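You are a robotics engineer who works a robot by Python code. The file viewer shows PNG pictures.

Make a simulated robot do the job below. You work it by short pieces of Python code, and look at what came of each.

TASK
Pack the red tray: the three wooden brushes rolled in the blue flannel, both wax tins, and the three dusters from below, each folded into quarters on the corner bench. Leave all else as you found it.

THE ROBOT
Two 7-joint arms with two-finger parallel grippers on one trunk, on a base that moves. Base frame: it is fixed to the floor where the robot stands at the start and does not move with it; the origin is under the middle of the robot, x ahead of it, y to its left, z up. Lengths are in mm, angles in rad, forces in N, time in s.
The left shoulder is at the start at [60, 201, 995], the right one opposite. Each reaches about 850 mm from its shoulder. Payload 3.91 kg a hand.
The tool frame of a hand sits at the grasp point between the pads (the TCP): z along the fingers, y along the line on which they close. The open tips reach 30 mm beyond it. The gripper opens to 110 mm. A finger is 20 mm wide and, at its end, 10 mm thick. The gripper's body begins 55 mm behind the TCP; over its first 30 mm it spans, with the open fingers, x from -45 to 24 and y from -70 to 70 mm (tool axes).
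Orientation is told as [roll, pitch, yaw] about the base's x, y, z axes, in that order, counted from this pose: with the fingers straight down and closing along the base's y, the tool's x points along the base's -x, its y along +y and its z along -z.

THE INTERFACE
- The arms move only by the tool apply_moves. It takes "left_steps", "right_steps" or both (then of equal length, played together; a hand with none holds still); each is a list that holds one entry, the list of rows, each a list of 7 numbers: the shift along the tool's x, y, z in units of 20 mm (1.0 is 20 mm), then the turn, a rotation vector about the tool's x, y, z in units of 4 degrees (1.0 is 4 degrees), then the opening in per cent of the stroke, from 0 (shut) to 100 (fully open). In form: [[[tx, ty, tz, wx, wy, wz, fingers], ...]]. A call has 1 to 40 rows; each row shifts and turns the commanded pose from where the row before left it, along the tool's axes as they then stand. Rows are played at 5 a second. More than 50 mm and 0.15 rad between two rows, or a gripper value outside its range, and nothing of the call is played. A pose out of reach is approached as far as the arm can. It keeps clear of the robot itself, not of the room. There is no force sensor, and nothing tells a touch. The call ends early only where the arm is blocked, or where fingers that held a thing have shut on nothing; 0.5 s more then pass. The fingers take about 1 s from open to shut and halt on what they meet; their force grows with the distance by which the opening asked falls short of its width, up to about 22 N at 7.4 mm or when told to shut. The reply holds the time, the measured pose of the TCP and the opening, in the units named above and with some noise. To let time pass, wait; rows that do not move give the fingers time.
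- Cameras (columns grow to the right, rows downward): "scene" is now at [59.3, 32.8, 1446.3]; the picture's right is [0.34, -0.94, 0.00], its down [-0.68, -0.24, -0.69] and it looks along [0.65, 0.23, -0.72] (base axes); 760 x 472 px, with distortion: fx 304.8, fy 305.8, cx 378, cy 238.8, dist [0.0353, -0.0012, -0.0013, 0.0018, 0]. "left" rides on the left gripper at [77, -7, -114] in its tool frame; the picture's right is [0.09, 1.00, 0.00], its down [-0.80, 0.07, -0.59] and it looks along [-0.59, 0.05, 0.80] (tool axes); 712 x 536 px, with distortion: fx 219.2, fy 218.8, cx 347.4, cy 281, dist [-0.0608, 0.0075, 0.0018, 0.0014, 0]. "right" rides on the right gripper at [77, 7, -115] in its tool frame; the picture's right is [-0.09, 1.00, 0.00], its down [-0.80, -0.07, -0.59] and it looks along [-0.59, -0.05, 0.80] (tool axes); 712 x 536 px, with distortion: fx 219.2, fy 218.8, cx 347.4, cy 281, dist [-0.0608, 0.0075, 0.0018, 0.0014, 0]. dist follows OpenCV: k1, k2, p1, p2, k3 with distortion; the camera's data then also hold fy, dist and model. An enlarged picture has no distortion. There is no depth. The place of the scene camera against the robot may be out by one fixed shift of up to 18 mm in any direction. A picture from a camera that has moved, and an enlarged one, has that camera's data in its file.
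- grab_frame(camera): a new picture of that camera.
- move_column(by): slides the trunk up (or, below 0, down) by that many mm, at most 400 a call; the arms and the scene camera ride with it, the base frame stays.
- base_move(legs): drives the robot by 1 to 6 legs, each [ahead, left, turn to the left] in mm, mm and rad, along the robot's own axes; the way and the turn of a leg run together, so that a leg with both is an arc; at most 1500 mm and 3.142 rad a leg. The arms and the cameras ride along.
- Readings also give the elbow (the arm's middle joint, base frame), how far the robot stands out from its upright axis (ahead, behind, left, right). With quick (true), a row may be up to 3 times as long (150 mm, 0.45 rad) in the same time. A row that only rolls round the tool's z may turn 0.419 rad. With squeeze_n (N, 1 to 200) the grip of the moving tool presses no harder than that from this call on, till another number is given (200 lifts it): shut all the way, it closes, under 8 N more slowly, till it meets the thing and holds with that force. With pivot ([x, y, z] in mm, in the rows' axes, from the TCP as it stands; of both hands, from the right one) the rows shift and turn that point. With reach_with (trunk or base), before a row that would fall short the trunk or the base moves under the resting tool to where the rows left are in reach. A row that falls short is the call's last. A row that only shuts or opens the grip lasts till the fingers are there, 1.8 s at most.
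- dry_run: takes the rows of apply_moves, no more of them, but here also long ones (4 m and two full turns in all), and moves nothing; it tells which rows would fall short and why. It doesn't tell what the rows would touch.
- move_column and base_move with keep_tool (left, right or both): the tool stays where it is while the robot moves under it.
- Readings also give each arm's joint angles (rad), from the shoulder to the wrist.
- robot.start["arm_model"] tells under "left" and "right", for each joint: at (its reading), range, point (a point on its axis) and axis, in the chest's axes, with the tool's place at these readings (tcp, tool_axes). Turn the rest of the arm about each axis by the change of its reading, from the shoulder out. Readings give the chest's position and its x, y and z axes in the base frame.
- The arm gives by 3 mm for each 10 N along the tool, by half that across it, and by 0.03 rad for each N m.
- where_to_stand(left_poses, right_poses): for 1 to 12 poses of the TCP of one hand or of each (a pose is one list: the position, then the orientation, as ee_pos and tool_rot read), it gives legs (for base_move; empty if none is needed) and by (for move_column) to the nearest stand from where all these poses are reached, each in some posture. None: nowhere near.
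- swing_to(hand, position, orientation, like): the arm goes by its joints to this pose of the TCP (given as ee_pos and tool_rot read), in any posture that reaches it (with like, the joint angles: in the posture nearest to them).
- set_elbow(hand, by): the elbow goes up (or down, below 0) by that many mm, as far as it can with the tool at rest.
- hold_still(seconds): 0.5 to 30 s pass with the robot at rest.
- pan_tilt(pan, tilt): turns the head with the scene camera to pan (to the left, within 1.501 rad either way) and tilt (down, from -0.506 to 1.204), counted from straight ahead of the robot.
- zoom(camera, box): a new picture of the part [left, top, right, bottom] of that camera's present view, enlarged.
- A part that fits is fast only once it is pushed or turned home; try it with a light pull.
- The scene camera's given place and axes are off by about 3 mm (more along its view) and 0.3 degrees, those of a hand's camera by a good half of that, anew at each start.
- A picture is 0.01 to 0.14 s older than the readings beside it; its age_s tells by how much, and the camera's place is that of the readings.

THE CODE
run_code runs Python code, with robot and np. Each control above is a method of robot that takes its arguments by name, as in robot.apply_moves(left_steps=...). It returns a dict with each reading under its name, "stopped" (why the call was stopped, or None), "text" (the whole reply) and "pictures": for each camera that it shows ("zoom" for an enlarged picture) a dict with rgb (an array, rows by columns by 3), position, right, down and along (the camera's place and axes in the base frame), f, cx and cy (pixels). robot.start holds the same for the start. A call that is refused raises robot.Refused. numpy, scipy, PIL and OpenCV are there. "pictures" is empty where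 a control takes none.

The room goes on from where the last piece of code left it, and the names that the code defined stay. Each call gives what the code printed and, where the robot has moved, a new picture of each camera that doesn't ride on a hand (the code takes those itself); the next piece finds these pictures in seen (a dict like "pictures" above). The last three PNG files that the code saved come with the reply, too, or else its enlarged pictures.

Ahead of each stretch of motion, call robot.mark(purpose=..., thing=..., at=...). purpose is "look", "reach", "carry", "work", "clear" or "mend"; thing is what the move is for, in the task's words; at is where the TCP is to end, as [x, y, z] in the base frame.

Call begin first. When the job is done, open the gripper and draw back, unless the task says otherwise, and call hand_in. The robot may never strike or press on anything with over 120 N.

Request:
begin()

```text
The code runs in /workdir/runs/start0.
clock: 0.0
left_ee_pos: [242.4, 541.8, 985.2]
left_tool_rot: [0.0, 0.002, 0.0]
left_finger_gap: 109.8
left_joint angles: [0.789, 0.002, -0.157, 1.691, -0.22, 1.169, -0.89]
left_elbow: [60.0, 318.0, 1313.0]
right_ee_pos: [443.9, -37.3, 1023.1]
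right_tool_rot: [-0.002, 0.0, 0.0]
right_finger_gap: 109.8
right_joint angles: [-0.489, 0.511, 0.086, 1.496, -0.344, 1.344, 0.681]
right_elbow: [206.0, -230.0, 1299.0]
trunk travel left (down, up): [-439.0, 151.0]
robot x, y, heading: [2.1, 0.8, -0.001]
stands out: [500.0, 290.0, 610.0, 300.0]
chest position: [1.3, 1.0, 995.2]
chest axes: [[1.0, 0.0, -0.0013], [0.0, 1.0, -0.001], [0.0013, 0.001, 1.0]]
head pan, tilt: [0.344, 0.803]
at 0 s; pictures: scene
```

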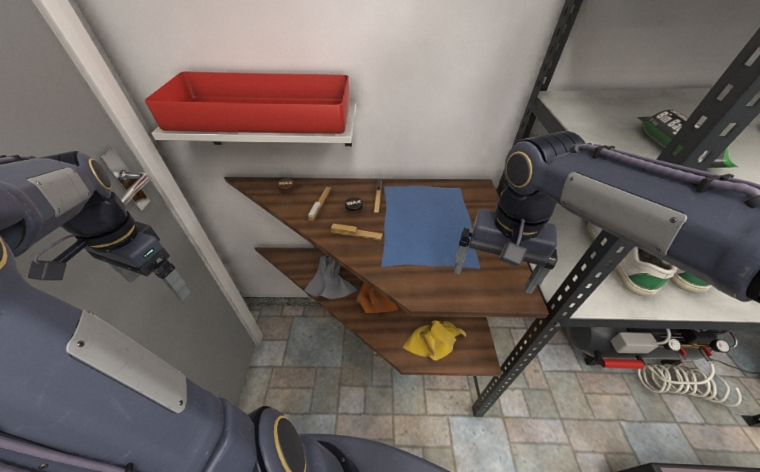

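```python
import json
print(robot.start.keys())
for k,v in robot.start.items():
    if k not in ('pictures','text'): print(k, v)
p=robot.start['pictures']['scene']
print({k:v for k,v in p.items() if k!='rgb'})
from PIL import Image
z=robot.zoom(camera='scene',box=[200,150,560,390])
print(z['text'])
Image.fromarray(z['pictures']['zoom']['rgb']).save('z1.png')
for c in ['left','right']:
    r=robot.grab_frame(camera=c)
    print(r['text'])
    Image.fromarray(r['pictures'][c]['rgb']).save(c+'.png')
```

```text
dict_keys(['stopped', 'text', 'clock', 'left_ee_pos', 'left_tool_rot', 'left_finger_gap', 'left_joint angles', 'left_elbow', 'right_ee_pos', 'right_tool_rot', 'right_finger_gap', 'right_joint angles', 'right_elbow', 'trunk travel left (down, up)', 'robot x, y, heading', 'stands out', 'chest position', 'chest axes', 'head pan, tilt', 'pictures', 'arm_model'])
stopped None
clock 0.0
left_ee_pos [242.4, 541.8, 985.2]
left_tool_rot [0.0, 0.002, 0.0]
left_finger_gap 109.8
left_joint angles [0.789, 0.002, -0.157, 1.691, -0.22, 1.169, -0.89]
left_elbow [60.0, 318.0, 1313.0]
right_ee_pos [443.9, -37.3, 1023.1]
right_tool_rot [-0.002, 0.0, 0.0]
right_finger_gap 109.8
right_joint angles [-0.489, 0.511, 0.086, 1.496, -0.344, 1.344, 0.681]
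right_elbow [206.0, -230.0, 1299.0]
trunk travel left (down, up) [-439.0, 151.0]
robot x, y, heading [2.1, 0.8, -0.001]
stands out [500.0, 290.0, 610.0, 300.0]
chest position [1.3, 1.0, 995.2]
chest axes [[1.0, 0.0, -0.0013], [0.0, 1.0, -0.001], [0.0013, 0.001, 1.0]]
head pan, tilt [0.344, 0.803]
arm_model {'left': {'at': [0.78906, 0.00087, -0.15795, 1.69105, -0.21956, 1.16972, -0.88977], 'range': [[-2.25147, 2.25147], [-1.46608, 2.05949], [-2.56563, 2.56563], [0.03491, 2.6529], [-2.86234, 2.86234], [-2.00713, 2.00713], [-3.00197, 3.00197]], 'point': [[58.9, 145.4, -150.7], [58.7, 200.4, 0.5], [58.7, 235.2, 95.8], [58.5, 316.3, 318.0], [116.5, 387.7, 279.3], [239.6, 539.6, 196.8], [239.7, 539.7, 126.8]], 'axis': [[-0.0012, 0.342, 0.9397], [-0.7094, 0.662, -0.2418], [0.0005, -0.3426, -0.9395], [-0.8115, 0.5489, -0.2006], [-0.5803, -0.7158, 0.3885], [-0.7768, 0.6297, 0.0001], [-0.0013, -0.0017, 1.0]], 'slides': [False, False, False, False, False, False, False], 'tcp': [239.8, 539.9, -8.2], 'tool_axes': [[-1.0, 0.0002, -0.0013], [0.0002, 1.0, 0.0017], [0.0013, 0.0017, -1.0]]}, 'right': {'at': [-0.48852, 0.51156, 0.085, 1.49592, -0.3447, 1.34373, 0.67998], 'range': [[-2.25147, 2.25147], [-1.46608, 2.05949], [-2.56563, 2.56563], [0.03491, 2.6529], [-2.86234, 2.86234], [-2.00713, 2.00713], [-3.00197, 3.00197]], 'point': [[58.9, -147.0, -151.0], [58.7, -202.4, 0.1], [102.4, -210.9, 91.2], [204.5, -230.8, 303.8], [280.1, -169.6, 281.5], [440.9, -39.5, 234.1], [441.0, -39.4, 164.1]], 'axis': [[0.0012, 0.3438, -0.9391], [-0.4698, 0.8292, 0.303], [0.4312, -0.084, 0.8984], [-0.5335, 0.7792, 0.3289], [0.7579, 0.6131, -0.2232], [-0.629, 0.7774, -0.0005], [0.0018, 0.0009, -1.0]], 'slides': [False, False, False, False, False, False, False], 'tcp': [441.3, -39.3, 29.1], 'tool_axes': [[-1.0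, -0.0003, -0.0018], [-0.0003, 1.0, 0.0009], [0.0018, 0.0009, -1.0]]}}
{'position': array([  59.3,   32.8, 1446.3]), 'right': array([ 3.370e-01, -9.415e-01,  5.000e-04]), 'down': array([-0.6786, -0.2433, -0.693 ]), 'along': array([ 0.6526,  0.2332, -0.7209]), 'f': 304.8, 'cx': 378.0, 'cy': 238.8, 'fy': 305.8, 'dist': array([ 0.0353, -0.0012, -0.0013,  0.0018,  0.    ]), 'model': 'radial', 'age_s': 0.09}
1.99 times; it has an f, cx and cy of its own
taken
taken
at 0 s; pictures: z1.png, left.png, right.png
```

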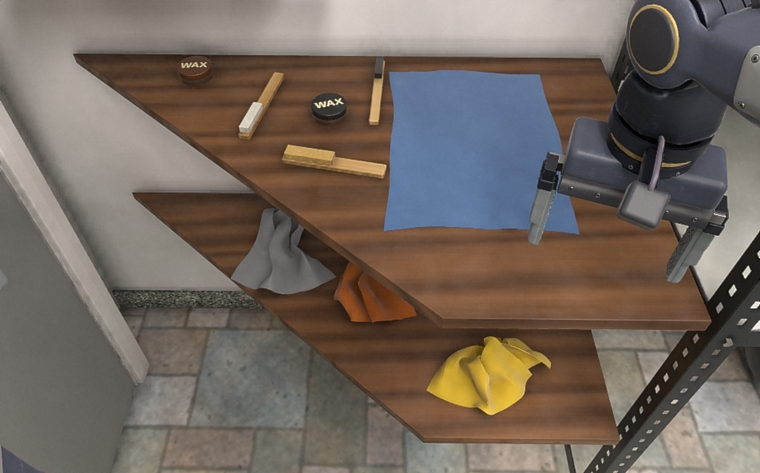

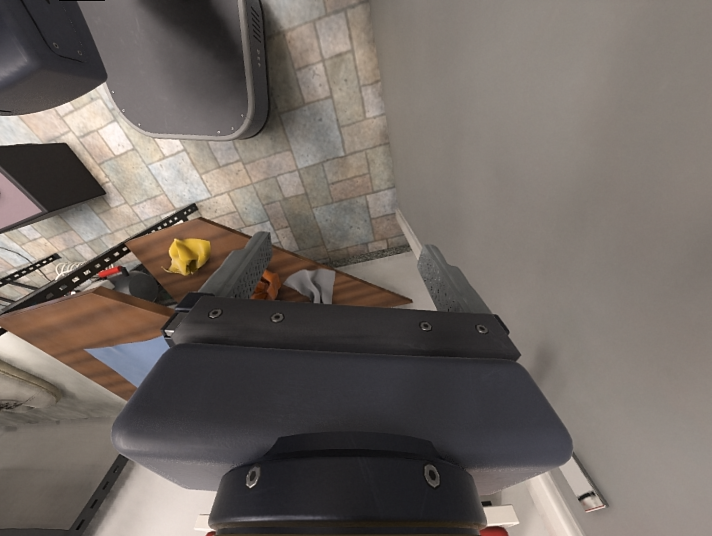

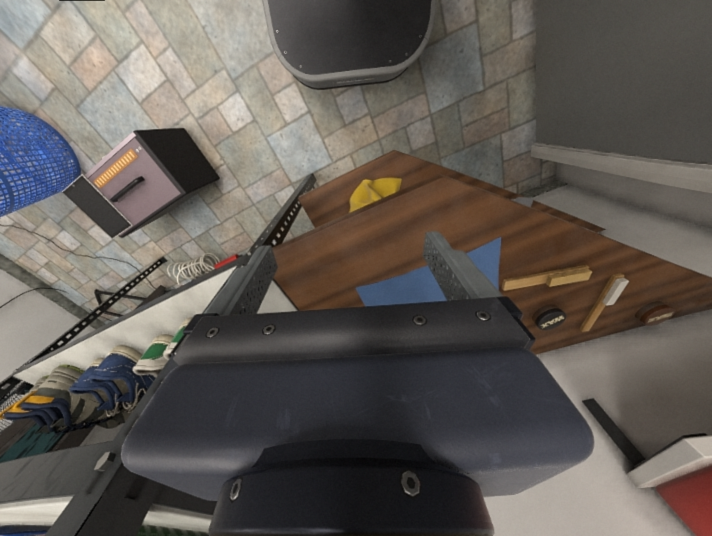

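```python
import cv2
from scipy.spatial.transform import Rotation as Rot
from PIL import Image, ImageDraw
np.set_printoptions(precision=1,suppress=True,linewidth=160)
def Kof(p): return np.array([[p['f'],0,p['cx']],[0,p.get('fy',p['f']),p['cy']],[0,0,1.]])
def Rof(p):
    R=np.array([p['right'],p['down'],p['along']],float).T
    u,s,vt=np.linalg.svd(R); return u@vt
def ray(p,uv):
    d=p.get('dist',None)
    if d is None: d=np.zeros(5)
    xy=cv2.undistortPointsIter(np.array([[uv]],float),Kof(p),np.array(d,float),None,None,(cv2.TERM_CRITERIA_COUNT|cv2.TERM_CRITERIA_EPS,100,1e-9))[0,0]
    v=Rof(p)@np.array([xy[0],xy[1],1]); return np.array(p['position'],float),v/np.linalg.norm(v)
def onz(p,uv,z):
    o,v=ray(p,uv); return o+v*(z-o[2])/v[2]
def proj(p,P):
    P=np.atleast_2d(np.array(P,float)); d=p.get('dist',None)
    if d is None: d=np.zeros(5)
    Pc=(P-np.array(p['position']))@Rof(p)
    return cv2.projectPoints(Pc,np.zeros(3),np.zeros(3),Kof(p),np.array(d,float))[0][:,0]
def tri(*obs):
    A=np.zeros((3,3));b=np.zeros(3);rs=[]
    for p,uv in obs:
        o,v=ray(p,uv);M=np.eye(3)-np.outer(v,v);A+=M;b+=M@o;rs.append((o,M))
    X=np.linalg.solve(A,b)
    return X,np.array([np.linalg.norm(M@(X-o)) for o,M in rs])
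def save(p,n): Image.fromarray(p['rgb']).save(n)
def Z(cam,box,n=None):
    p=robot.zoom(camera=cam,box=box)['pictures']['zoom']
    if n: save(p,n)
    return p
def G(cam,n=None):
    p=robot.grab_frame(camera=cam)['pictures'][cam]
    if n: save(p,n)
    return p
S0=G('scene');L0=G('left');R0=G('right')
zs=Z('scene',[210,160,450,309],'a.png')
zr=Z('right',[470,215,712,397],'b.png')
zl=Z('left',[120,190,430,400],'c.png')
print({k:v for k,v in zs.items() if k!='rgb'},zs['rgb'].shape)
print({k:v for k,v in zr.items() if k!='rgb'},zr['rgb'].shape)
```

```text
{'position': array([  59.3,   32.8, 1446.3]), 'right': array([ 0.3, -0.9,  0. ]), 'down': array([-0.7, -0.2, -0.7]), 'along': array([ 0.7,  0.2, -0.7]), 'f': 971.3, 'cx': 531.3, 'cy': 249.5, 'age_s': 0.09} (473, 760, 3)
{'position': array([ 366.4,  -30.7, 1137. ]), 'right': array([0.1, 1. , 0. ]), 'down': array([ 0.8, -0.1,  0.6]), 'along': array([ 0.6, -0.1, -0.8]), 'f': 543.1, 'cx': -309.0, 'cy': 203.6, 'age_s': 0.075} (539, 712, 3)
at 0 s; pictures: a.png, b.png, c.png
```

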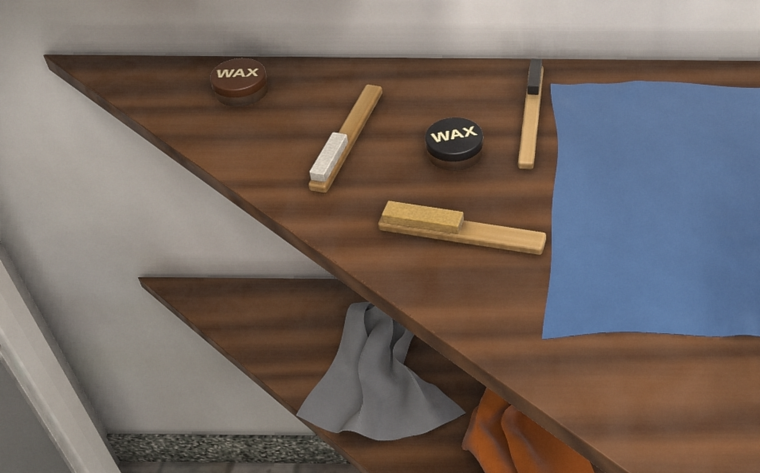

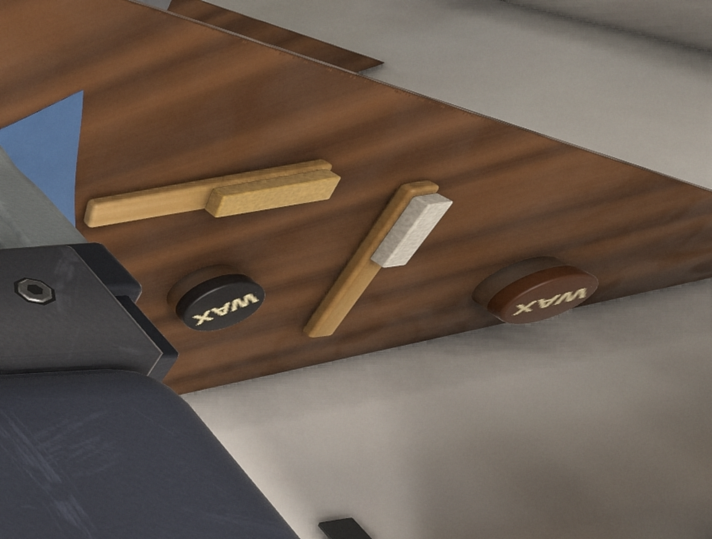

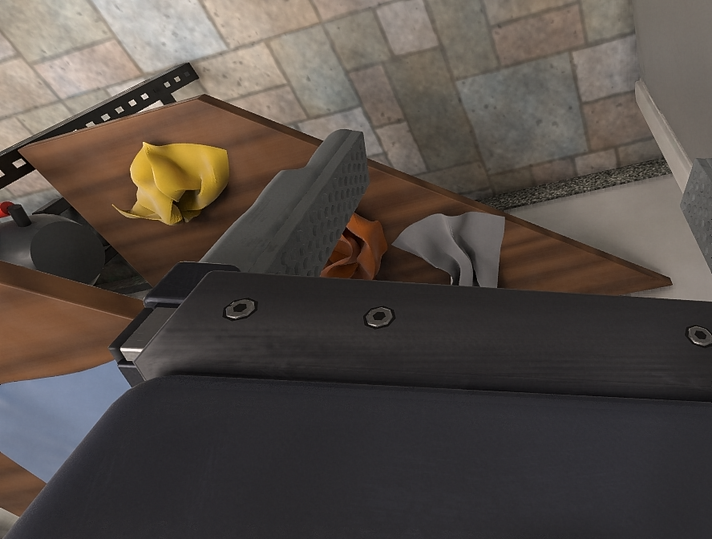

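```python
print('flannel corner',tri((zs,(542.5,338)),(zr,(82,91))))
print('white brush top',tri((zs,(310,175)),(zr,(452,201))))
print('black wax',tri((zs,(454,134)),(zr,(226,309))))
print('brown wax',tri((zs,(238,73)),(zr,(549,302))))
print('lower tip',tri((zs,(139,278)),(zr,(383,63)),(zl,(672,285))))
print('grey corner',tri((zs,(465,411)),(zl,(392,243))))
print('grey corner',tri((zs,(297,414)),(zl,(504,216))))
zs2=Z('scene',[350,240,590,389],'a.png')
zr2=Z('right',[250,130,510,326],'b.png')
zs3=Z('scene',[130,30,390,191],'c.png')
```

```text
flannel corner (array([524.4, 189.5, 835. ]), array([1.2, 1.2]))
white brush top (array([621.6, 450.5, 848. ]), array([0.2, 0.2]))
black wax (array([709.5, 343.8, 856. ]), array([1.9, 1.9]))
brown wax (array([731.7, 594.5, 849.7]), array([2.3, 2.3]))
lower tip (array([719.2, 842.3, 459.1]), array([2.4, 1.3, 1.3]))
grey corner (array([674.9, 339.1, 448.8]), array([0.8, 0.8]))
grey corner (array([599.9, 529.6, 451.8]), array([0.7, 0.7]))
at 0 s; pictures: a.png, b.png, c.png
```

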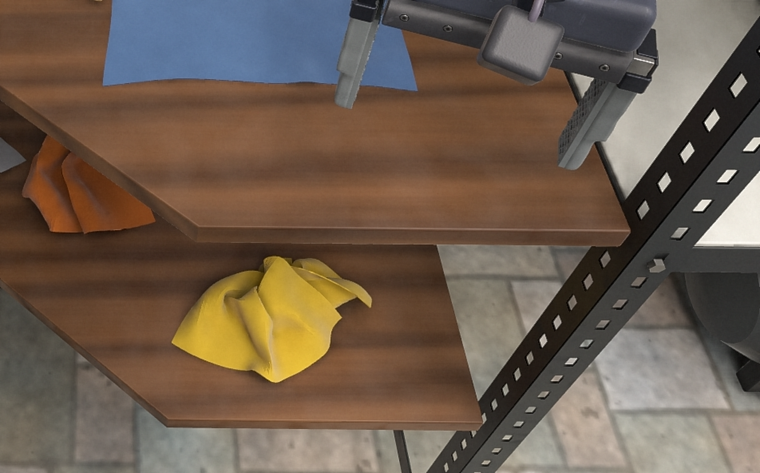

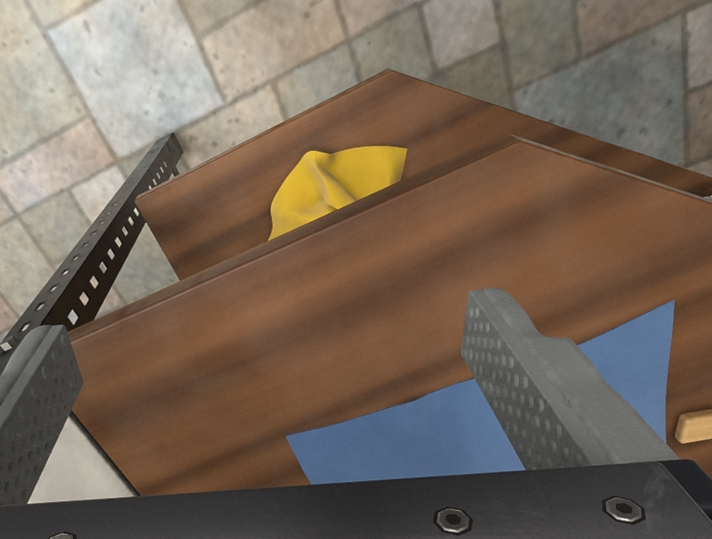

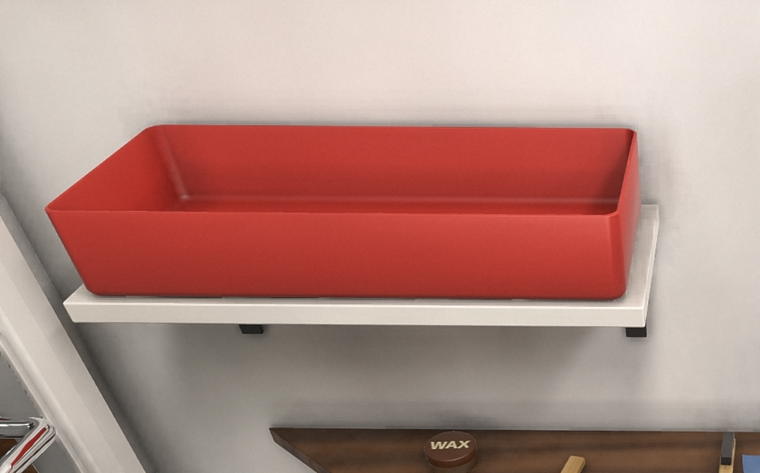

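```python
print('flannel R corner',tri((zs2,(417,90)),(zr2,(286,436))))
print('flannel L corner',tri((zs2,(103,85)),(zr2,(675,299))))
print('bench corner',tri((zs2,(198,226)),(zr2,(518,141))))
print('lower corner',tri((zs2,(167,419)),(zr2,(390,70)),(zl,(199,99))))
print('lower corner R',tri((zs2,(481,421)),(zr2,(138,199)),(zl,(19,148))))
print('yellow corner',tri((zs2,(172,342)),(zr2,(407,149)),(zl,(228,150))))
print('yellow 2',tri((zs2,(372,307)),(zl,(111,205))))
zb=834
for n,p,uv in [('tip',zs,(44,55)),('front L',zs2,(198,226)),('front R',zs2,(630,231)),('back R',S0,(492,179.5))]:
    print(n,onz(p,uv,zb))
zr3=Z('right',[552,380,712,536],'b.png')
zl3=Z('left',[150,440,560,536],'c.png')
zs4=Z('scene',[360,160,520,260],'a.png')
```

```text
flannel R corner (array([554.2, -38.1, 893.9]), array([3.8, 3.8]))
flannel L corner (array([522.7, 189. , 836.9]), array([1., 1.]))
bench corner (array([431.6,  86.6, 829.1]), array([3.3, 3.3]))
lower corner (array([436.8,  90.6, 450.1]), array([4.4, 3. , 2.6]))
lower corner R (array([ 539.4, -201.9,  450.3]), array([7. , 7.3, 0.7]))
yellow corner (array([513. , 110.1, 453.8]), array([6. , 4.7, 1.9]))
yellow 2 (array([613. , -85.1, 474.2]), array([2.8, 2.8]))
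tip [710.5 825.8 834. ]
front L [425.9  83.7 834. ]
front R [ 525.1 -204.8  834. ]
back R [1005.5  -39.2  834. ]
at 0 s; pictures: b.png, c.png, a.png
```

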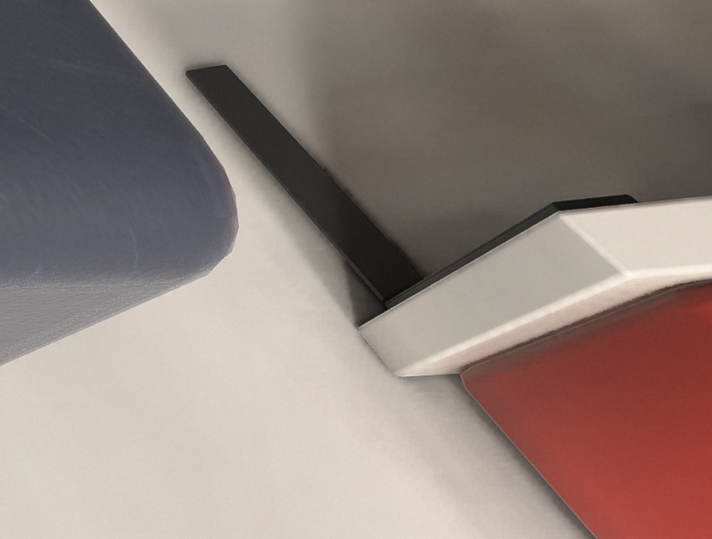

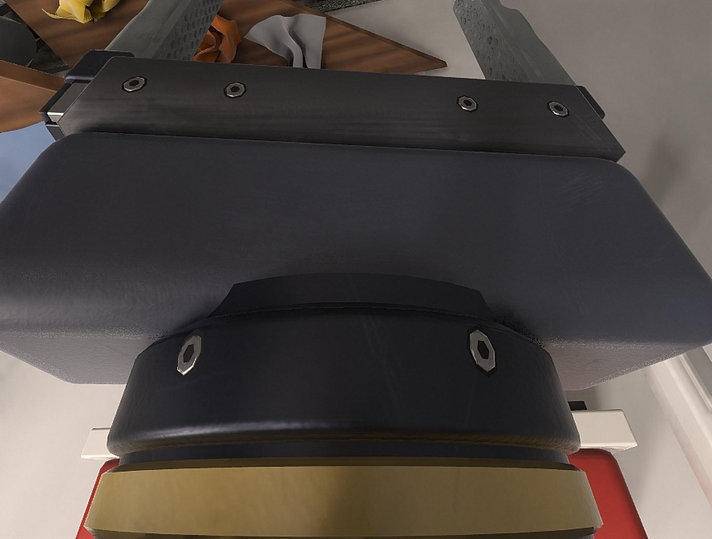

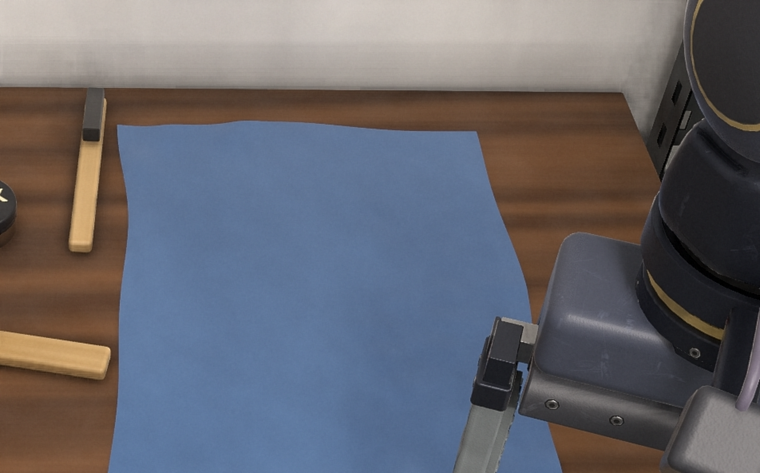

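```python
TH=0.330
Rw=Rot.from_euler('z',TH).as_matrix()
def W(P): return np.array(P,float)@Rw      # base->bench
def B(P): return np.array(P,float)@Rw.T    # bench->base
def t(n,*o):
    X,e=tri(*o); print(n,W(X),e); return W(X)
t('shelf FR top',(zs3,(647,308)),(zr3,(630,273)),(zl3,(81,456)))
t('shelf FR bot',(zs3,(646,326)),(zr3,(558,211)),(zl3,(90,429)))
t('shelf FL top',(zs3,(63,303)),(zl3,(637,444)))
t('shelf FL bot',(zs3,(73,321)),(zl3,(620,410)))
t('shelf BR top',(zs3,(659,205)),(zr3,(399,377)))
for n,p,uv in [('tip',zs,(44,55)),('front L',zs2,(198,226)),('front R',zs2,(630,231)),('back R',zs4,(623,93)),
 ('fl FL',zs,(542.5,338)),('fl FR',zs2,(417,90)),('fl BL',zs4,(118,125)),('fl BR',zs4,(477,131))]:
    print(n,W(onz(p,uv,833)))
def top(p,z,ur,vr,s=1.5,grid=50,n=None):
    # top view in bench frame: up = +u, left = +v
    H=int((ur[1]-ur[0])*s);Wd=int((vr[1]-vr[0])*s)
    uu=ur[1]-(np.arange(H)+.5)/s; vv=vr[1]-(np.arange(Wd)+.5)/s
    U,V=np.meshgrid(uu,vv,indexing='ij')
    P=B(np.stack([U,V,np.full_like(U,z)],-1).reshape(-1,3))
    Pc=(P-np.array(p['position']))@Rof(p)
    x=Pc[:,0]/Pc[:,2];y=Pc[:,1]/Pc[:,2];d=p.get('dist',None)
    if d is None:d=np.zeros(5)
    r2=x*x+y*y;k=1+d[0]*r2+d[1]*r2*r2+d[4]*r2**3
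    xd=x*k+2*d[2]*x*y+d[3]*(r2+2*x*x);yd=y*k+d[2]*(r2+2*y*y)+2*d[3]*x*y
    mx=p['f']*xd+p['cx'];my=p.get('fy',p['f'])*yd+p['cy']
    mx[(Pc[:,2]<=0)|(r2>9)]=-10
    im=cv2.remap(p['rgb'],mx.reshape(H,Wd).astype('f4'),my.reshape(H,Wd).astype('f4'),cv2.INTER_CUBIC)
    if grid:
        ov=im.copy()
        for u in range(int(np.ceil(ur[0]/grid))*grid,int(ur[1])+1,grid):
            r=int((ur[1]-u)*s);cv2.line(ov,(0,r),(Wd,r),(255,255,255),1)
        for v in range(int(np.ceil(vr[0]/grid))*grid,int(vr[1])+1,grid):
            c=int((vr[1]-v)*s);cv2.line(ov,(c,0),(c,H),(255,255,255),1)
        im=cv2.addWeighted(im,.75,ov,.25,0)
        for u in range(int(np.ceil(ur[0]/grid))*grid,int(ur[1])+1,grid):
            cv2.putText(im,str(u),(2,int((ur[1]-u)*s)-2),0,.38,(0,255,0),1)
        for v in range(int(np.ceil(vr[0]/grid))*grid,int(vr[1])+1,grid):
            cv2.putText(im,str(v),(int((vr[1]-v)*s)+2,H-3),0,.38,(0,255,0),1)
    if n: Image.fromarray(im).save(n)
    return im
zs5=Z('scene',[215,150,560,364])
top(zs5,833,(400,980),(-400,580),1.1,n='a.png')
top(zs5,452,(400,980),(-400,580),1.1,n='b.png')
```

```text
shelf FR top [ 758.2   92.1 1079.3] [7.9 6.4 2.9]
shelf FR bot [ 757.4   92.2 1063.2] [6.5 5.4 2.2]
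shelf FL top [ 764.2  569.2 1078.5] [1.4 1.4]
shelf FL bot [ 763.3  568.1 1062.3] [2.1 2.1]
shelf BR top [ 943.6   89.8 1085.4] [5.5 5.5]
tip [941.2 551.9 833. ]
front L [430.7 -58.9 833. ]
front R [ 431.  -364.6  833. ]
back R [ 940.8 -362.   833. ]
fl FL [557.5   9.2 833. ]
fl FR [ 556.  -241.2  833. ]
fl BL [897.3   2.1 833. ]
fl BR [ 894.  -248.9  833. ]
at 0 s; pictures: a.png, b.png
```

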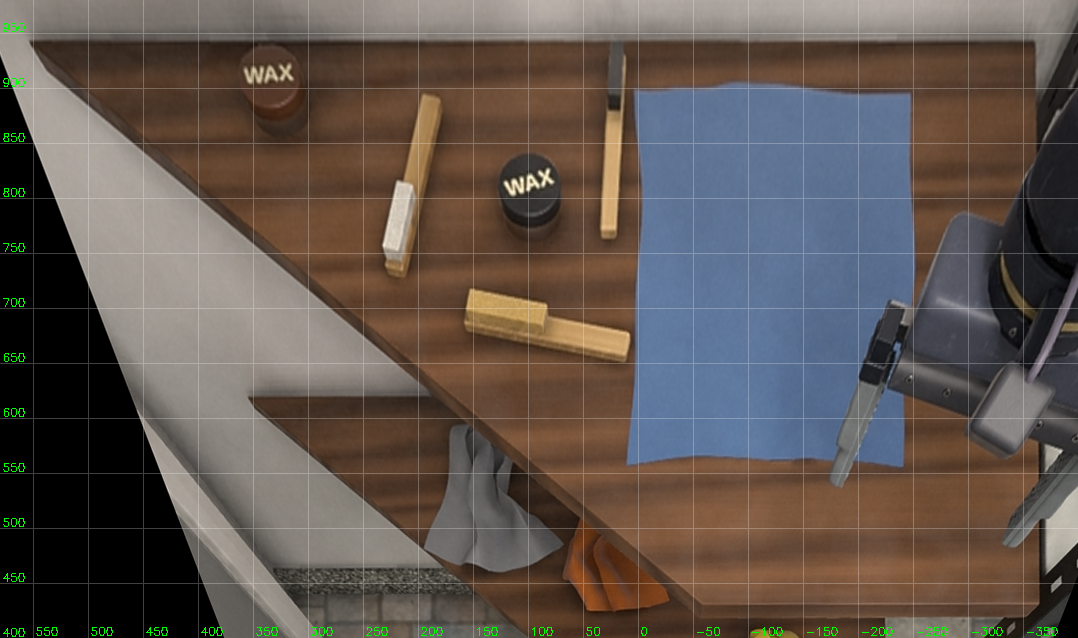

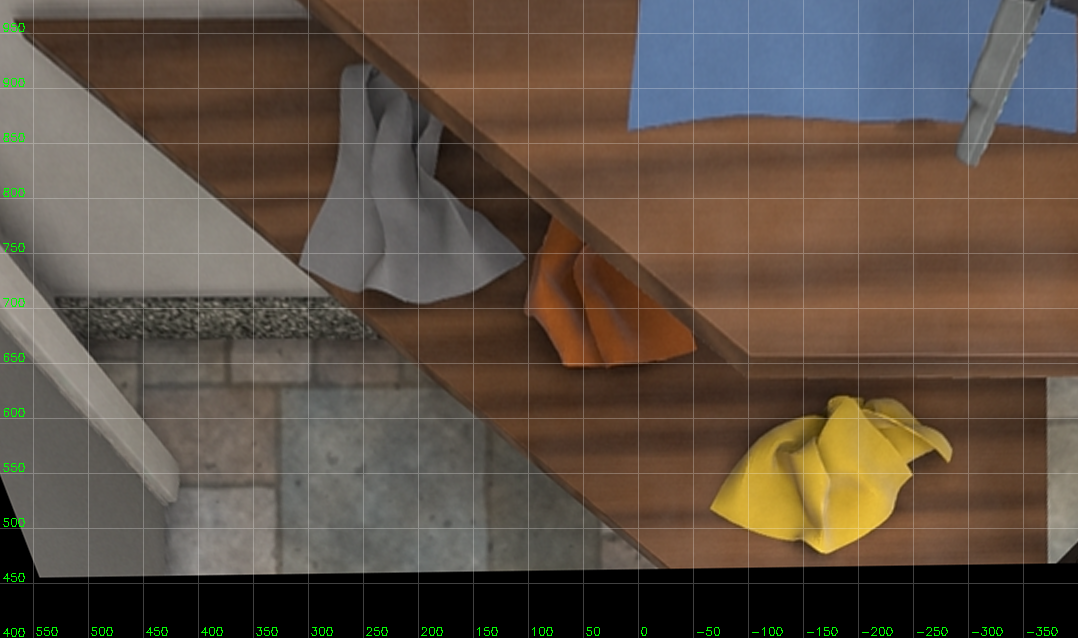

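```python
R00=np.array([[-1,0,0],[0,1,0],[0,0,-1.]])
def Rtool(rpy): return Rot.from_euler('xyz',rpy).as_matrix()@R00
def rpy_of(R): return Rot.from_matrix(R@R00.T).as_euler('xyz')
ST=robot.start
def draw_fingers(p,hand,st,n):
    im=p['rgb'].copy();R=Rtool(st[hand+'_tool_rot']);o=np.array(st[hand+'_ee_pos']);g=st[hand+'_finger_gap']/2
    for s in(-1,1):
        c=[o+R@np.array([x,s*y,30]) for x,y in[(-10,g),(10,g),(10,g+10),(-10,g+10)]]
        q=proj(p,c);cv2.polylines(im,[np.int32(q*16)],True,(0,255,0),1,cv2.LINE_AA,4)
        print(q)
    Image.fromarray(im).save(n)
zf=Z('scene',[440,225,567,304]);draw_fingers(zf,'right',ST,'a.png')
zg=Z('scene',[90,235,217,314]);draw_fingers(zg,'left',ST,'b.png')
zh=Z('right',[220,200,500,320]);draw_fingers(zh,'right',ST,'c.png')
```

```text
[[462.3 335.6]
 [459.4 387.6]
 [495.  397.2]
 [497.  344.7]]
[[ 99.1 240.5]
 [ 88.  287.9]
 [ 55.8 279.3]
 [ 67.6 232.2]]
[[572.5 333.3]
 [524.7 384. ]
 [550.3 393.4]
 [597.7 342.2]]
[[308.4 239.6]
 [256.9 286.2]
 [233.6 277.7]
 [285.5 231.5]]
[[154.5 289.8]
 [135.9 232.9]
 [102.9 235.7]
 [123.7 292.2]]
[[505.5 262.6]
 [513.3 201.5]
 [549.  198.5]
 [538.6 260. ]]
at 0 s; pictures: a.png, b.png, c.png
```

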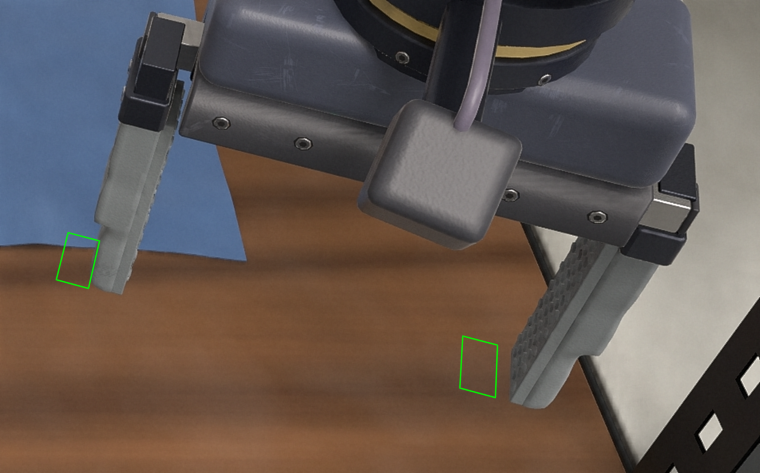

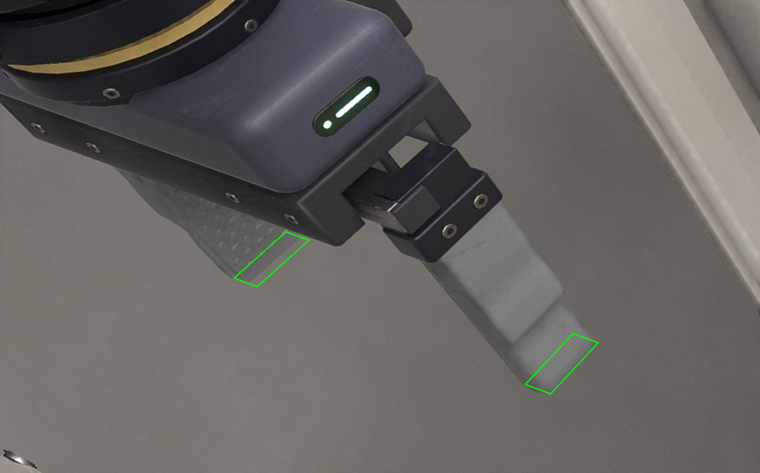

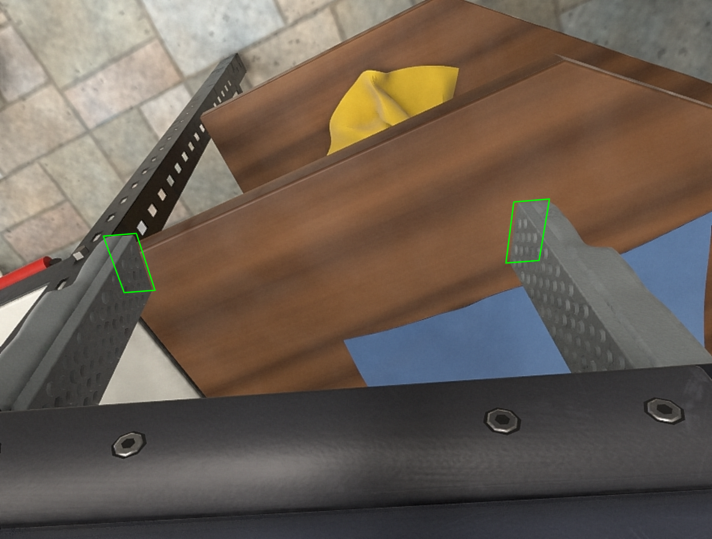

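```python
from scipy.optimize import least_squares
def tp(hand,x,y,z,st=ST): return np.array(st[hand+'_ee_pos'])+Rtool(st[hand+'_tool_rot'])@np.array([x,y,z])
known=[(zf,(511,401),tp('right',10,-55,30)),(zf,(513,349),tp('right',-10,-55,30)),(zf,(122,294),tp('right',10,55,30)),
       (zg,(526,385),tp('left',10,55,30)),(zg,(233,277),tp('left',10,-65,30)),(zg,(593,340),tp('left',-10,65,30))]
for p,uv,X in known: print(uv,proj(p,X))
pairs=[[('s',zs,(542.5,338)),('r',zr,(82,91))],[('s',zs,(310,175)),('r',zr,(452,201))],[('s',zs,(454,134)),('r',zr,(226,309))],[('s',zs,(238,73)),('r',zr,(549,302))],
[('s',zs,(139,278)),('r',zr,(383,63)),('l',zl,(672,285))],[('s',zs,(465,411)),('l',zl,(392,243))],[('s',zs,(297,414)),('l',zl,(504,216))],
[('s',zs2,(417,90)),('r',zr2,(286,436))],[('s',zs2,(103,85)),('r',zr2,(675,299))],[('s',zs2,(198,226)),('r',zr2,(518,141))],
[('s',zs2,(167,419)),('r',zr2,(390,70)),('l',zl,(199,99))],[('s',zs2,(481,421)),('r',zr2,(138,199)),('l',zl,(19,148))],
[('s',zs2,(172,342)),('r',zr2,(407,149)),('l',zl,(228,150))],[('s',zs2,(372,307)),('l',zl,(111,205))],
[('s',zs3,(647,308)),('r',zr3,(630,273)),('l',zl3,(81,456))],[('s',zs3,(646,326)),('r',zr3,(558,211)),('l',zl3,(90,429))],
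[('s',zs3,(63,303)),('l',zl3,(637,444))],[('s',zs3,(73,321)),('l',zl3,(620,410))],[('s',zs3,(659,205)),('r',zr3,(399,377))]]
def adj(p,d,w):
    q=dict(p);R=Rof(p)@Rot.from_rotvec(w).as_matrix()
    q['position']=np.array(p['position'])+d;q['right'],q['down'],q['along']=R.T;return q
X0=np.array([tri(*[(p,uv) for c,p,uv in o])[0] for o in pairs])
def res(x):
    cam={'s':(x[0:3],x[3:6]),'r':(x[6:9],x[9:12]),'l':(x[12:15],x[15:18])};X=x[18:].reshape(-1,3);r=[]
    for p,uv,P in known: r+=list((proj(adj(p,*cam['s']),P)[0]-uv)/3)
    for o,P in zip(pairs,X):
        for c,p,uv in o: r+=list((proj(adj(p,*cam[c]),P)[0]-uv)/1.5)
    r+=list(x[0:3]/12)+list(x[3:6]/.004)+list(x[6:9]/1.3)+list(x[9:12]/.003)+list(x[12:15]/1.3)+list(x[15:18]/.003)
    r+=[(X[7,2]-X[8,2])/1,(X[9,2]-X[8,2]+1)/2,(X[10,2]-X[11,2])/1,(X[4,2]-X[10,2])/1.5]
    return np.array(r)
so=least_squares(res,np.r_[np.zeros(18),X0.ravel()],loss='soft_l1',x_scale=np.r_[np.tile([1,1,1,.001,.001,.001],3),np.ones(X0.size)])
x=so.x
print(x[0:3],x[3:6]*1000,x[6:9],x[9:12]*1000,x[12:15],x[15:18]*1000);print(W(x[18:].reshape(-1,3)));print(res(x))
```

```text
(511, 401) [[459.8 387.7]]
(513, 349) [[462.6 335.7]]
(122, 294) [[ 87.7 287.9]]
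(526, 385) [[256.7 286.1]]
(233, 277) [[550.5 393.5]]
(593, 340) [[285.2 231.4]]
[ 3.6 11.7 -4.4] [ 0.2 -1.6  0.1] [0.6 0.3 0.5] [ 1.5 -0.2  5.2] [-2.2  1.8  3.1] [-0.7  7.3  1.7]
[[ 574.9   20.3  816.2]
 [ 750.7  238.4  838.2]
 [ 806.2  107.8  841.1]
 [ 903.1  339.6  840.8]
 [ 966.7  576.8  449.8]
 [ 747.   112.7  456.9]
 [ 738.5  315.1  458.9]
 [ 573.6 -235.6  816.5]
 [ 574.2   21.   816.5]
 [ 445.7  -50.3  814.9]
 [ 445.4  -48.8  449.6]
 [ 447.7 -358.3  449.6]
 [ 524.3  -55.5  451.6]
 [ 552.6 -264.   480. ]
 [ 759.6   97.6 1079.9]
 [ 759.1   96.8 1063.3]
 [ 758.   570.9 1082.6]
 [ 758.1  570.3 1066. ]
 [ 961.3   98.2 1081.3]]
[ -0.4  -0.1  -0.5  -0.5   2.5   1.6 -84.8 -29.3 112.2  43.1 -97.6 -32.9  -0.   -0.1  -0.   -0.    0.2  -1.4  -0.1  -0.7   0.1  -0.2   0.   -0.2   0.1  -0.3
   0.   -0.2  -0.   -0.3  -0.2  -0.2   0.2  -0.3  -0.    0.5   0.1   0.9  -0.    0.5   0.1   0.8   0.4  -0.3   0.3  -0.3  -0.5   0.3  -0.2   0.2   0.8   0.4
   0.6   0.2   1.3  -0.2   1.4   0.   -0.1  -0.8  -0.4  -0.   -0.5   0.1   0.    0.    0.2  -0.4   0.   -0.2   0.1  -0.4   0.1  -0.5  -0.1  -1.   -2.2   0.7
  -0.2   0.3  -0.2   0.2  -0.1   1.4  -0.    0.4   0.2  -0.    0.    0.    0.    0.    0.9   0.5   0.7   0.2  -0.    0.   -0.    0.    0.3   1.   -0.4   0.
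  -0.4   0.    0.5   0.2   0.4   0.5  -0.1   1.7  -1.7   1.4   2.4  -0.2   2.4   0.6  -0.1  -0.3  -0.    0.1]
at 0 s; pictures: none, as the robot has not moved
```

```python
known=known[:3]+[(zg,(526,385),tp('left',10,-55,30)),(zg,(233,277),tp('left',10,65,30)),(zg,(593,340),tp('left',-10,-65,30))]
for p,uv,X in known: print(uv,proj(p,X))
so=least_squares(res,np.r_[np.zeros(18),X0.ravel()],loss='soft_l1',x_scale=np.r_[np.tile([1,1,1,.001,.001,.001],3),np.ones(X0.size)])
x=so.x
print(x[0:3],x[3:6]*1000,x[6:9],x[9:12]*1000,x[12:15],x[15:18]*1000);print(W(x[18:].reshape(-1,3)));print(res(x))
print(robot.start['text'])
print([m for m in dir(robot) if not m.startswith('_')])
```

```text
(511, 401) [[459.8 387.7]]
(513, 349) [[462.6 335.7]]
(122, 294) [[ 87.7 287.9]]
(526, 385) [[525.  384.1]]
(233, 277) [[233.4 277.6]]
(593, 340) [[598.  342.3]]
[ 5.3 10.9 -9.6] [ 0.6 -0.9 -5.8] [ 0.5  0.1 -0.2] [ 1.1 -0.9  0.5] [-0.6 -0.   0.4] [-0.4  1.5  0.3]
[[ 571.3   18.1  818.2]
 [ 744.6  234.6  838.9]
 [ 800.1  105.6  842.2]
 [ 895.1  335.4  841. ]
 [ 955.6  567.3  455.3]
 [ 743.   108.7  460. ]
 [ 734.6  309.6  460.3]
 [ 571.5 -235.4  818.5]
 [ 570.4   18.8  818.6]
 [ 443.8  -52.2  817. ]
 [ 443.5  -51.5  455.2]
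 [ 446.5 -359.   455.4]
 [ 521.8  -58.3  456.2]
 [ 550.3 -264.9  486. ]
 [ 755.7   97.  1078.3]
 [ 755.3   96.2 1061.9]
 [ 750.8  565.2 1079. ]
 [ 750.5  564.4 1062.7]
 [ 954.6   97.7 1079.7]]
[-0.5 -0.2 -0.5 -0.7  1.6  0.5 -0.2  0.2 -1.5 -0.8  2.4  1.  -0.  -0.2 -0.  -0.1  0.2 -1.6 -0.1 -0.8  0.1 -0.2  0.  -0.2  0.1 -0.4  0.  -0.3  0.  -0.5 -0.
 -0.  -0.1 -0.7 -0.   0.5  0.1  0.8 -0.   0.3  0.1  0.4  0.4 -0.2  0.2 -0.2 -0.5  0.2 -0.2  0.1  0.7  0.3  0.5  0.1  0.6 -0.1  1.6  0.2 -0.5 -0.4 -0.4  0.7
 -0.8  0.2  0.5  0.7 -0.1 -0.1 -0.1  0.1 -0.1 -0.2  0.  -0.3 -0.  -0.4 -2.5  0.  -0.2  0.2 -0.4 -0.1 -0.4  0.7 -0.1  0.4 -0.  -0.3 -0.1 -0.1 -0.1 -0.   0.7
  0.4  0.6  0.2  0.1 -0.1  0.  -0.1  0.4  0.9 -0.8  0.2 -0.2 -1.4  0.4  0.1 -0.1  0.4 -0.3  0.2 -0.4 -0.   0.3 -0.1  0.5  0.1 -0.  -0.3 -0.2  0. ]
clock: 0.0
left_ee_pos: [242.4, 541.8, 985.2]
left_tool_rot: [0.0, 0.002, 0.0]
left_finger_gap: 109.8
left_joint angles: [0.789, 0.002, -0.157, 1.691, -0.22, 1.169, -0.89]
left_elbow: [60.0, 318.0, 1313.0]
right_ee_pos: [443.9, -37.3, 1023.1]
right_tool_rot: [-0.002, 0.0, 0.0]
right_finger_gap: 109.8
right_joint angles: [-0.489, 0.511, 0.086, 1.496, -0.344, 1.344, 0.681]
right_elbow: [206.0, -230.0, 1299.0]
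trunk travel left (down, up): [-439.0, 151.0]
robot x, y, heading: [2.1, 0.8, -0.001]
stands out: [500.0, 290.0, 610.0, 300.0]
chest position: [1.3, 1.0, 995.2]
chest axes: [[1.0, 0.0, -0.0013], [0.0, 1.0, -0.001], [0.0013, 0.001, 1.0]]
head pan, tilt: [0.344, 0.803]
['Refused', 'start']
at 0 s; pictures: none, as the robot has not moved
```

```python
CAL={'scene':(x[0:3].copy(),x[3:6].copy()),'right':(np.zeros(3),x[9:12]*.5),'left':(np.zeros(3),x[15:18]*.5)}
HEAD=[0.0]  # robot heading
def fix(cam,p):
    d,w=CAL[cam]
    if cam=='scene': d=Rot.from_euler('z',HEAD[0]).apply(d)
    return adj(p,d,w)
def Z(cam,box,n=None):
    p=fix(cam,robot.zoom(camera=cam,box=[float(b) for b in box])['pictures']['zoom'])
    if n: save(p,n)
    return p
def G(cam,n=None):
    p=fix(cam,robot.grab_frame(camera=cam)['pictures'][cam])
    if n: save(p,n)
    return p
S0=G('scene');L0=G('left');R0=G('right')
top(R0,0,(-400,1200),(-1200,900),.5,100,'a.png')
top(L0,0,(-400,1200),(-1200,900),.5,100,'b.png')
top(S0,0,(-400,1200),(-1200,900),.5,100,'c.png')
```

```text
at 0 s; pictures: a.png, b.png, c.png
```

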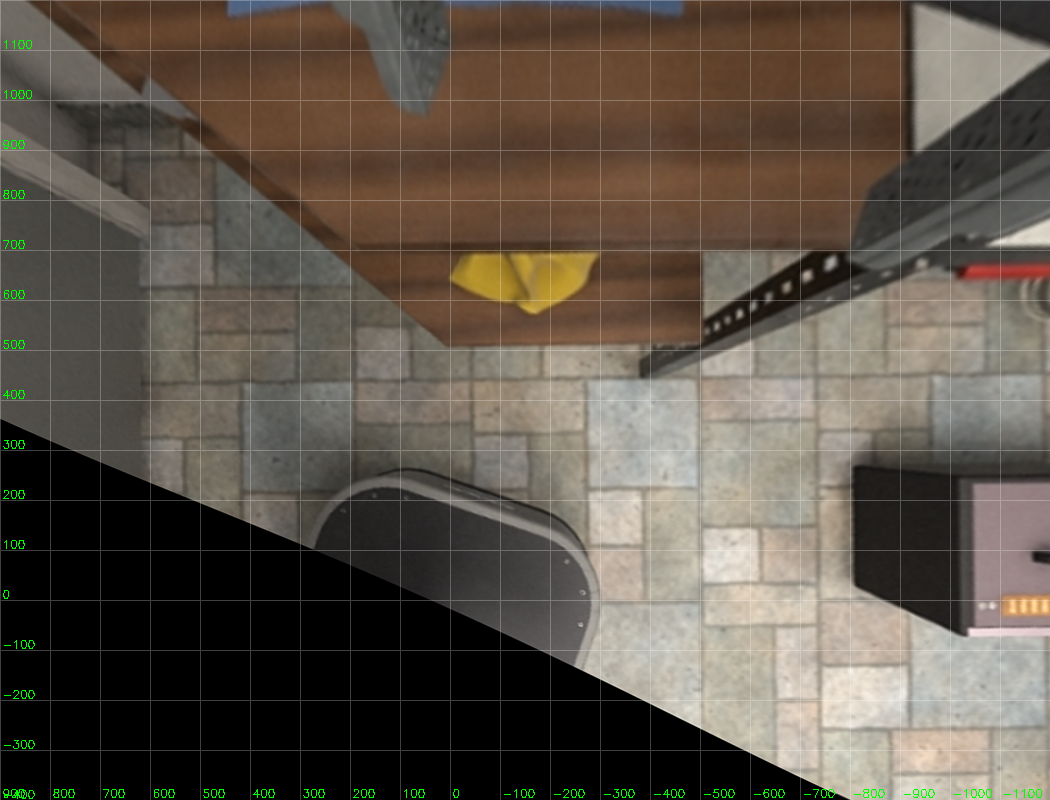

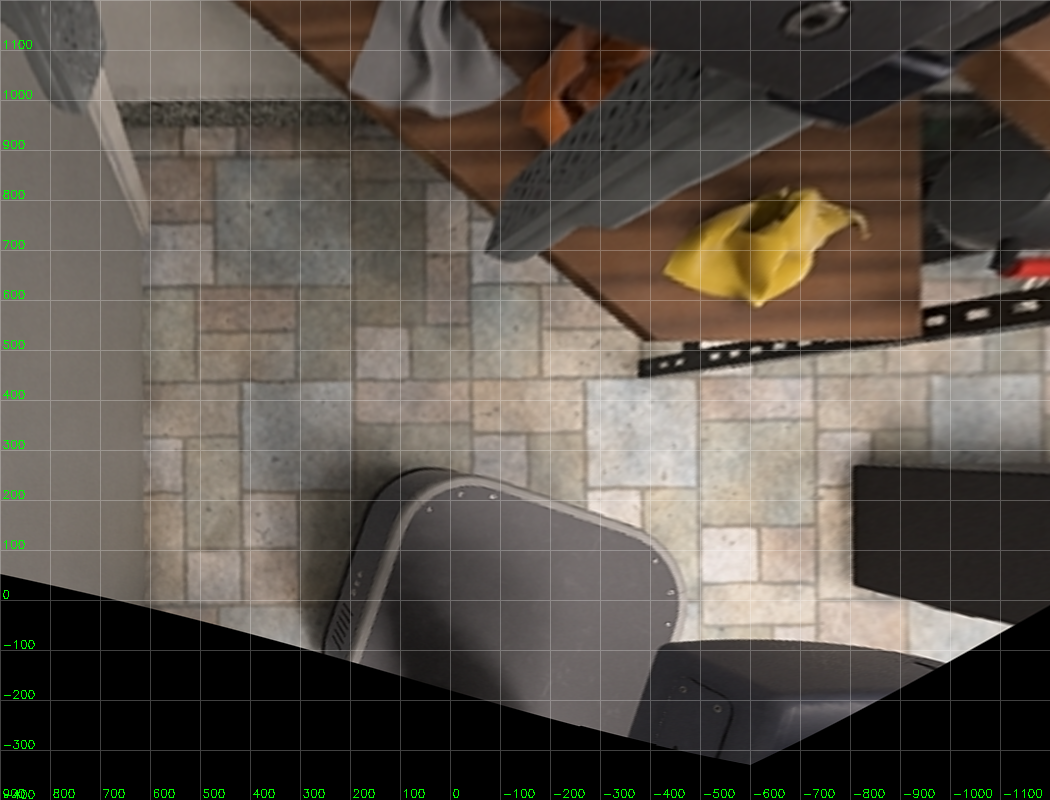

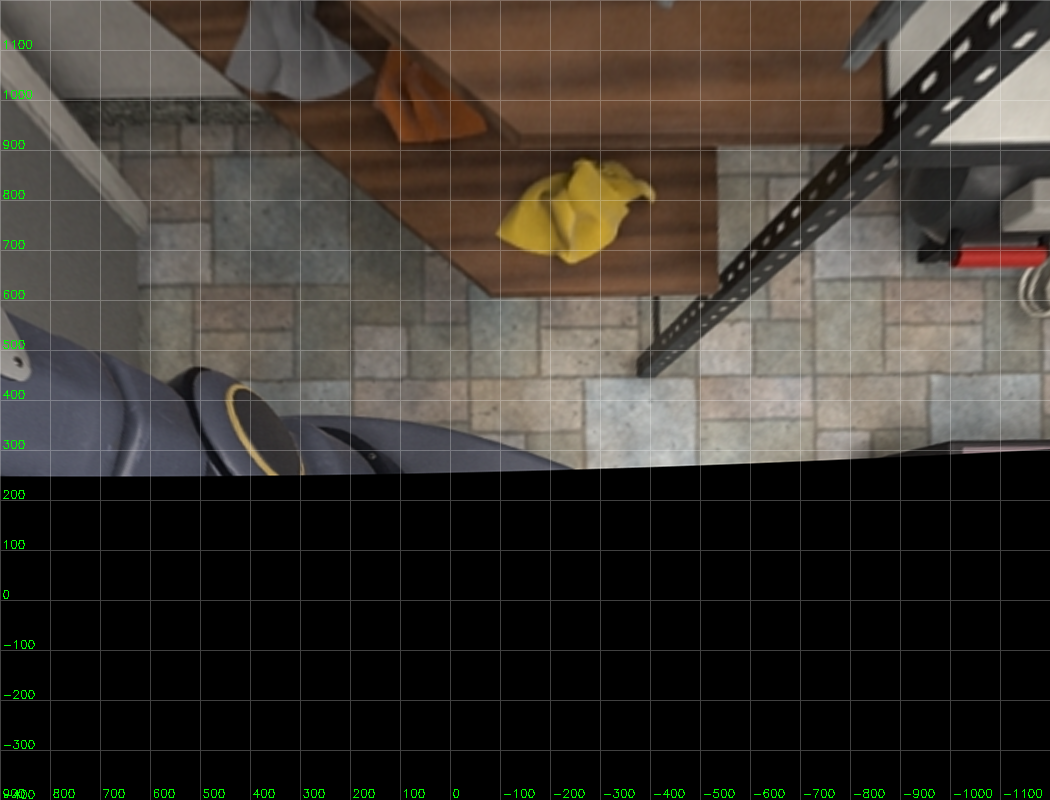

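```python
AM=robot.start['arm_model']
def rodr(a,t):
    K=np.array([[0,-a[2],a[1]],[a[2],0,-a[0]],[-a[1],a[0],0]]);return np.eye(3)+np.sin(t)*K+(1-np.cos(t))*K@K
MD={}
for h in('left','right'):
    m=AM[h];ax=np.array(m['axis']);ax/=np.linalg.norm(ax,axis=1)[:,None]
    u_,s_,v_=np.linalg.svd(np.array(m['tool_axes']).T)
    MD[h]=dict(at=np.array(m['at']),rg=np.array(m['range']),pt=np.array(m['point']),ax=ax,tcp=np.array(m['tcp']),R=u_@v_)
def fk(h,q):
    m=MD[h];R=np.eye(3);t=np.zeros(3);pts=[];axs=[]
    for i in range(7):
        p=R@m['pt'][i]+t;a=R@m['ax'][i];pts.append(p);axs.append(a)
        Q=rodr(a,q[i]-m['at'][i]);R=Q@R;t=Q@(t-p)+p
    return R@m['tcp']+t,R@m['R'],np.array(pts),np.array(axs)
for h in MD:
    P,R,pts,axs=fk(h,np.zeros(7));print(h,P,'\n',R,'\n',pts,'\n',axs.round(2).tolist())
r=robot.dry_run(right_steps=[[[-10,0,5,0,0,0,100]]])
print(r)
r=robot.where_to_stand(left_poses=[[*B([780,210,860]),0,-0.6,TH]])
print(r)
zt=Z('scene',[90,140,170,220],'a.png')
zt2=Z('left',[520,400,712,536],'b.png')
```

```text
left [ 57.9 492.7 804. ] 
 [[ 1.   0.  -0. ]
 [ 0.   0.9  0.3]
 [ 0.  -0.3  0.9]] 
 [[  58.9  145.4 -150.7]
 [  58.7  200.4    0.5]
 [  58.6  235.1   95.8]
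 [  58.4  316.1  318.1]
 [  58.2  350.1  411.9]
 [  58.1  422.7  611.3]
 [  58.   446.6  677.1]] 
 [[-0.0, 0.34, 0.94], [0.0, 0.94, -0.34], [0.0, -0.34, -0.94], [0.0, 0.94, -0.34], [0.0, -0.34, -0.94], [0.0, 0.94, -0.34], [0.0, -0.34, -0.94]]
right [  57.7 -496.3  803.1] 
 [[ 1.  -0.  -0. ]
 [ 0.   0.9 -0.3]
 [ 0.   0.3  0.9]] 
 [[  58.9 -147.  -151. ]
 [  58.7 -202.4    0.1]
 [  58.5 -237.2   95.3]
 [  58.3 -318.7  317.6]
 [  58.2 -352.9  411.3]
 [  58.  -425.9  610.5]
 [  58.  -449.9  676.3]] 
 [[0.0, 0.34, -0.94], [-0.0, 0.94, 0.34], [-0.0, -0.34, 0.94], [-0.0, 0.94, 0.34], [-0.0, -0.34, 0.94], [-0.0, 0.94, 0.34], [-0.0, -0.34, 0.94]]
{'stopped': None, 'text': 'every row is in reach', 'every row is in reach': '', 'pictures': {}}
{'stopped': None, 'text': 'legs: [[75.0, 0.0, 0.0]]\nby: 0.0', 'legs': [[75.0, 0.0, 0.0]], 'by': 0.0, 'pictures': {}}
at 0 s; pictures: scene, a.png, b.png
```

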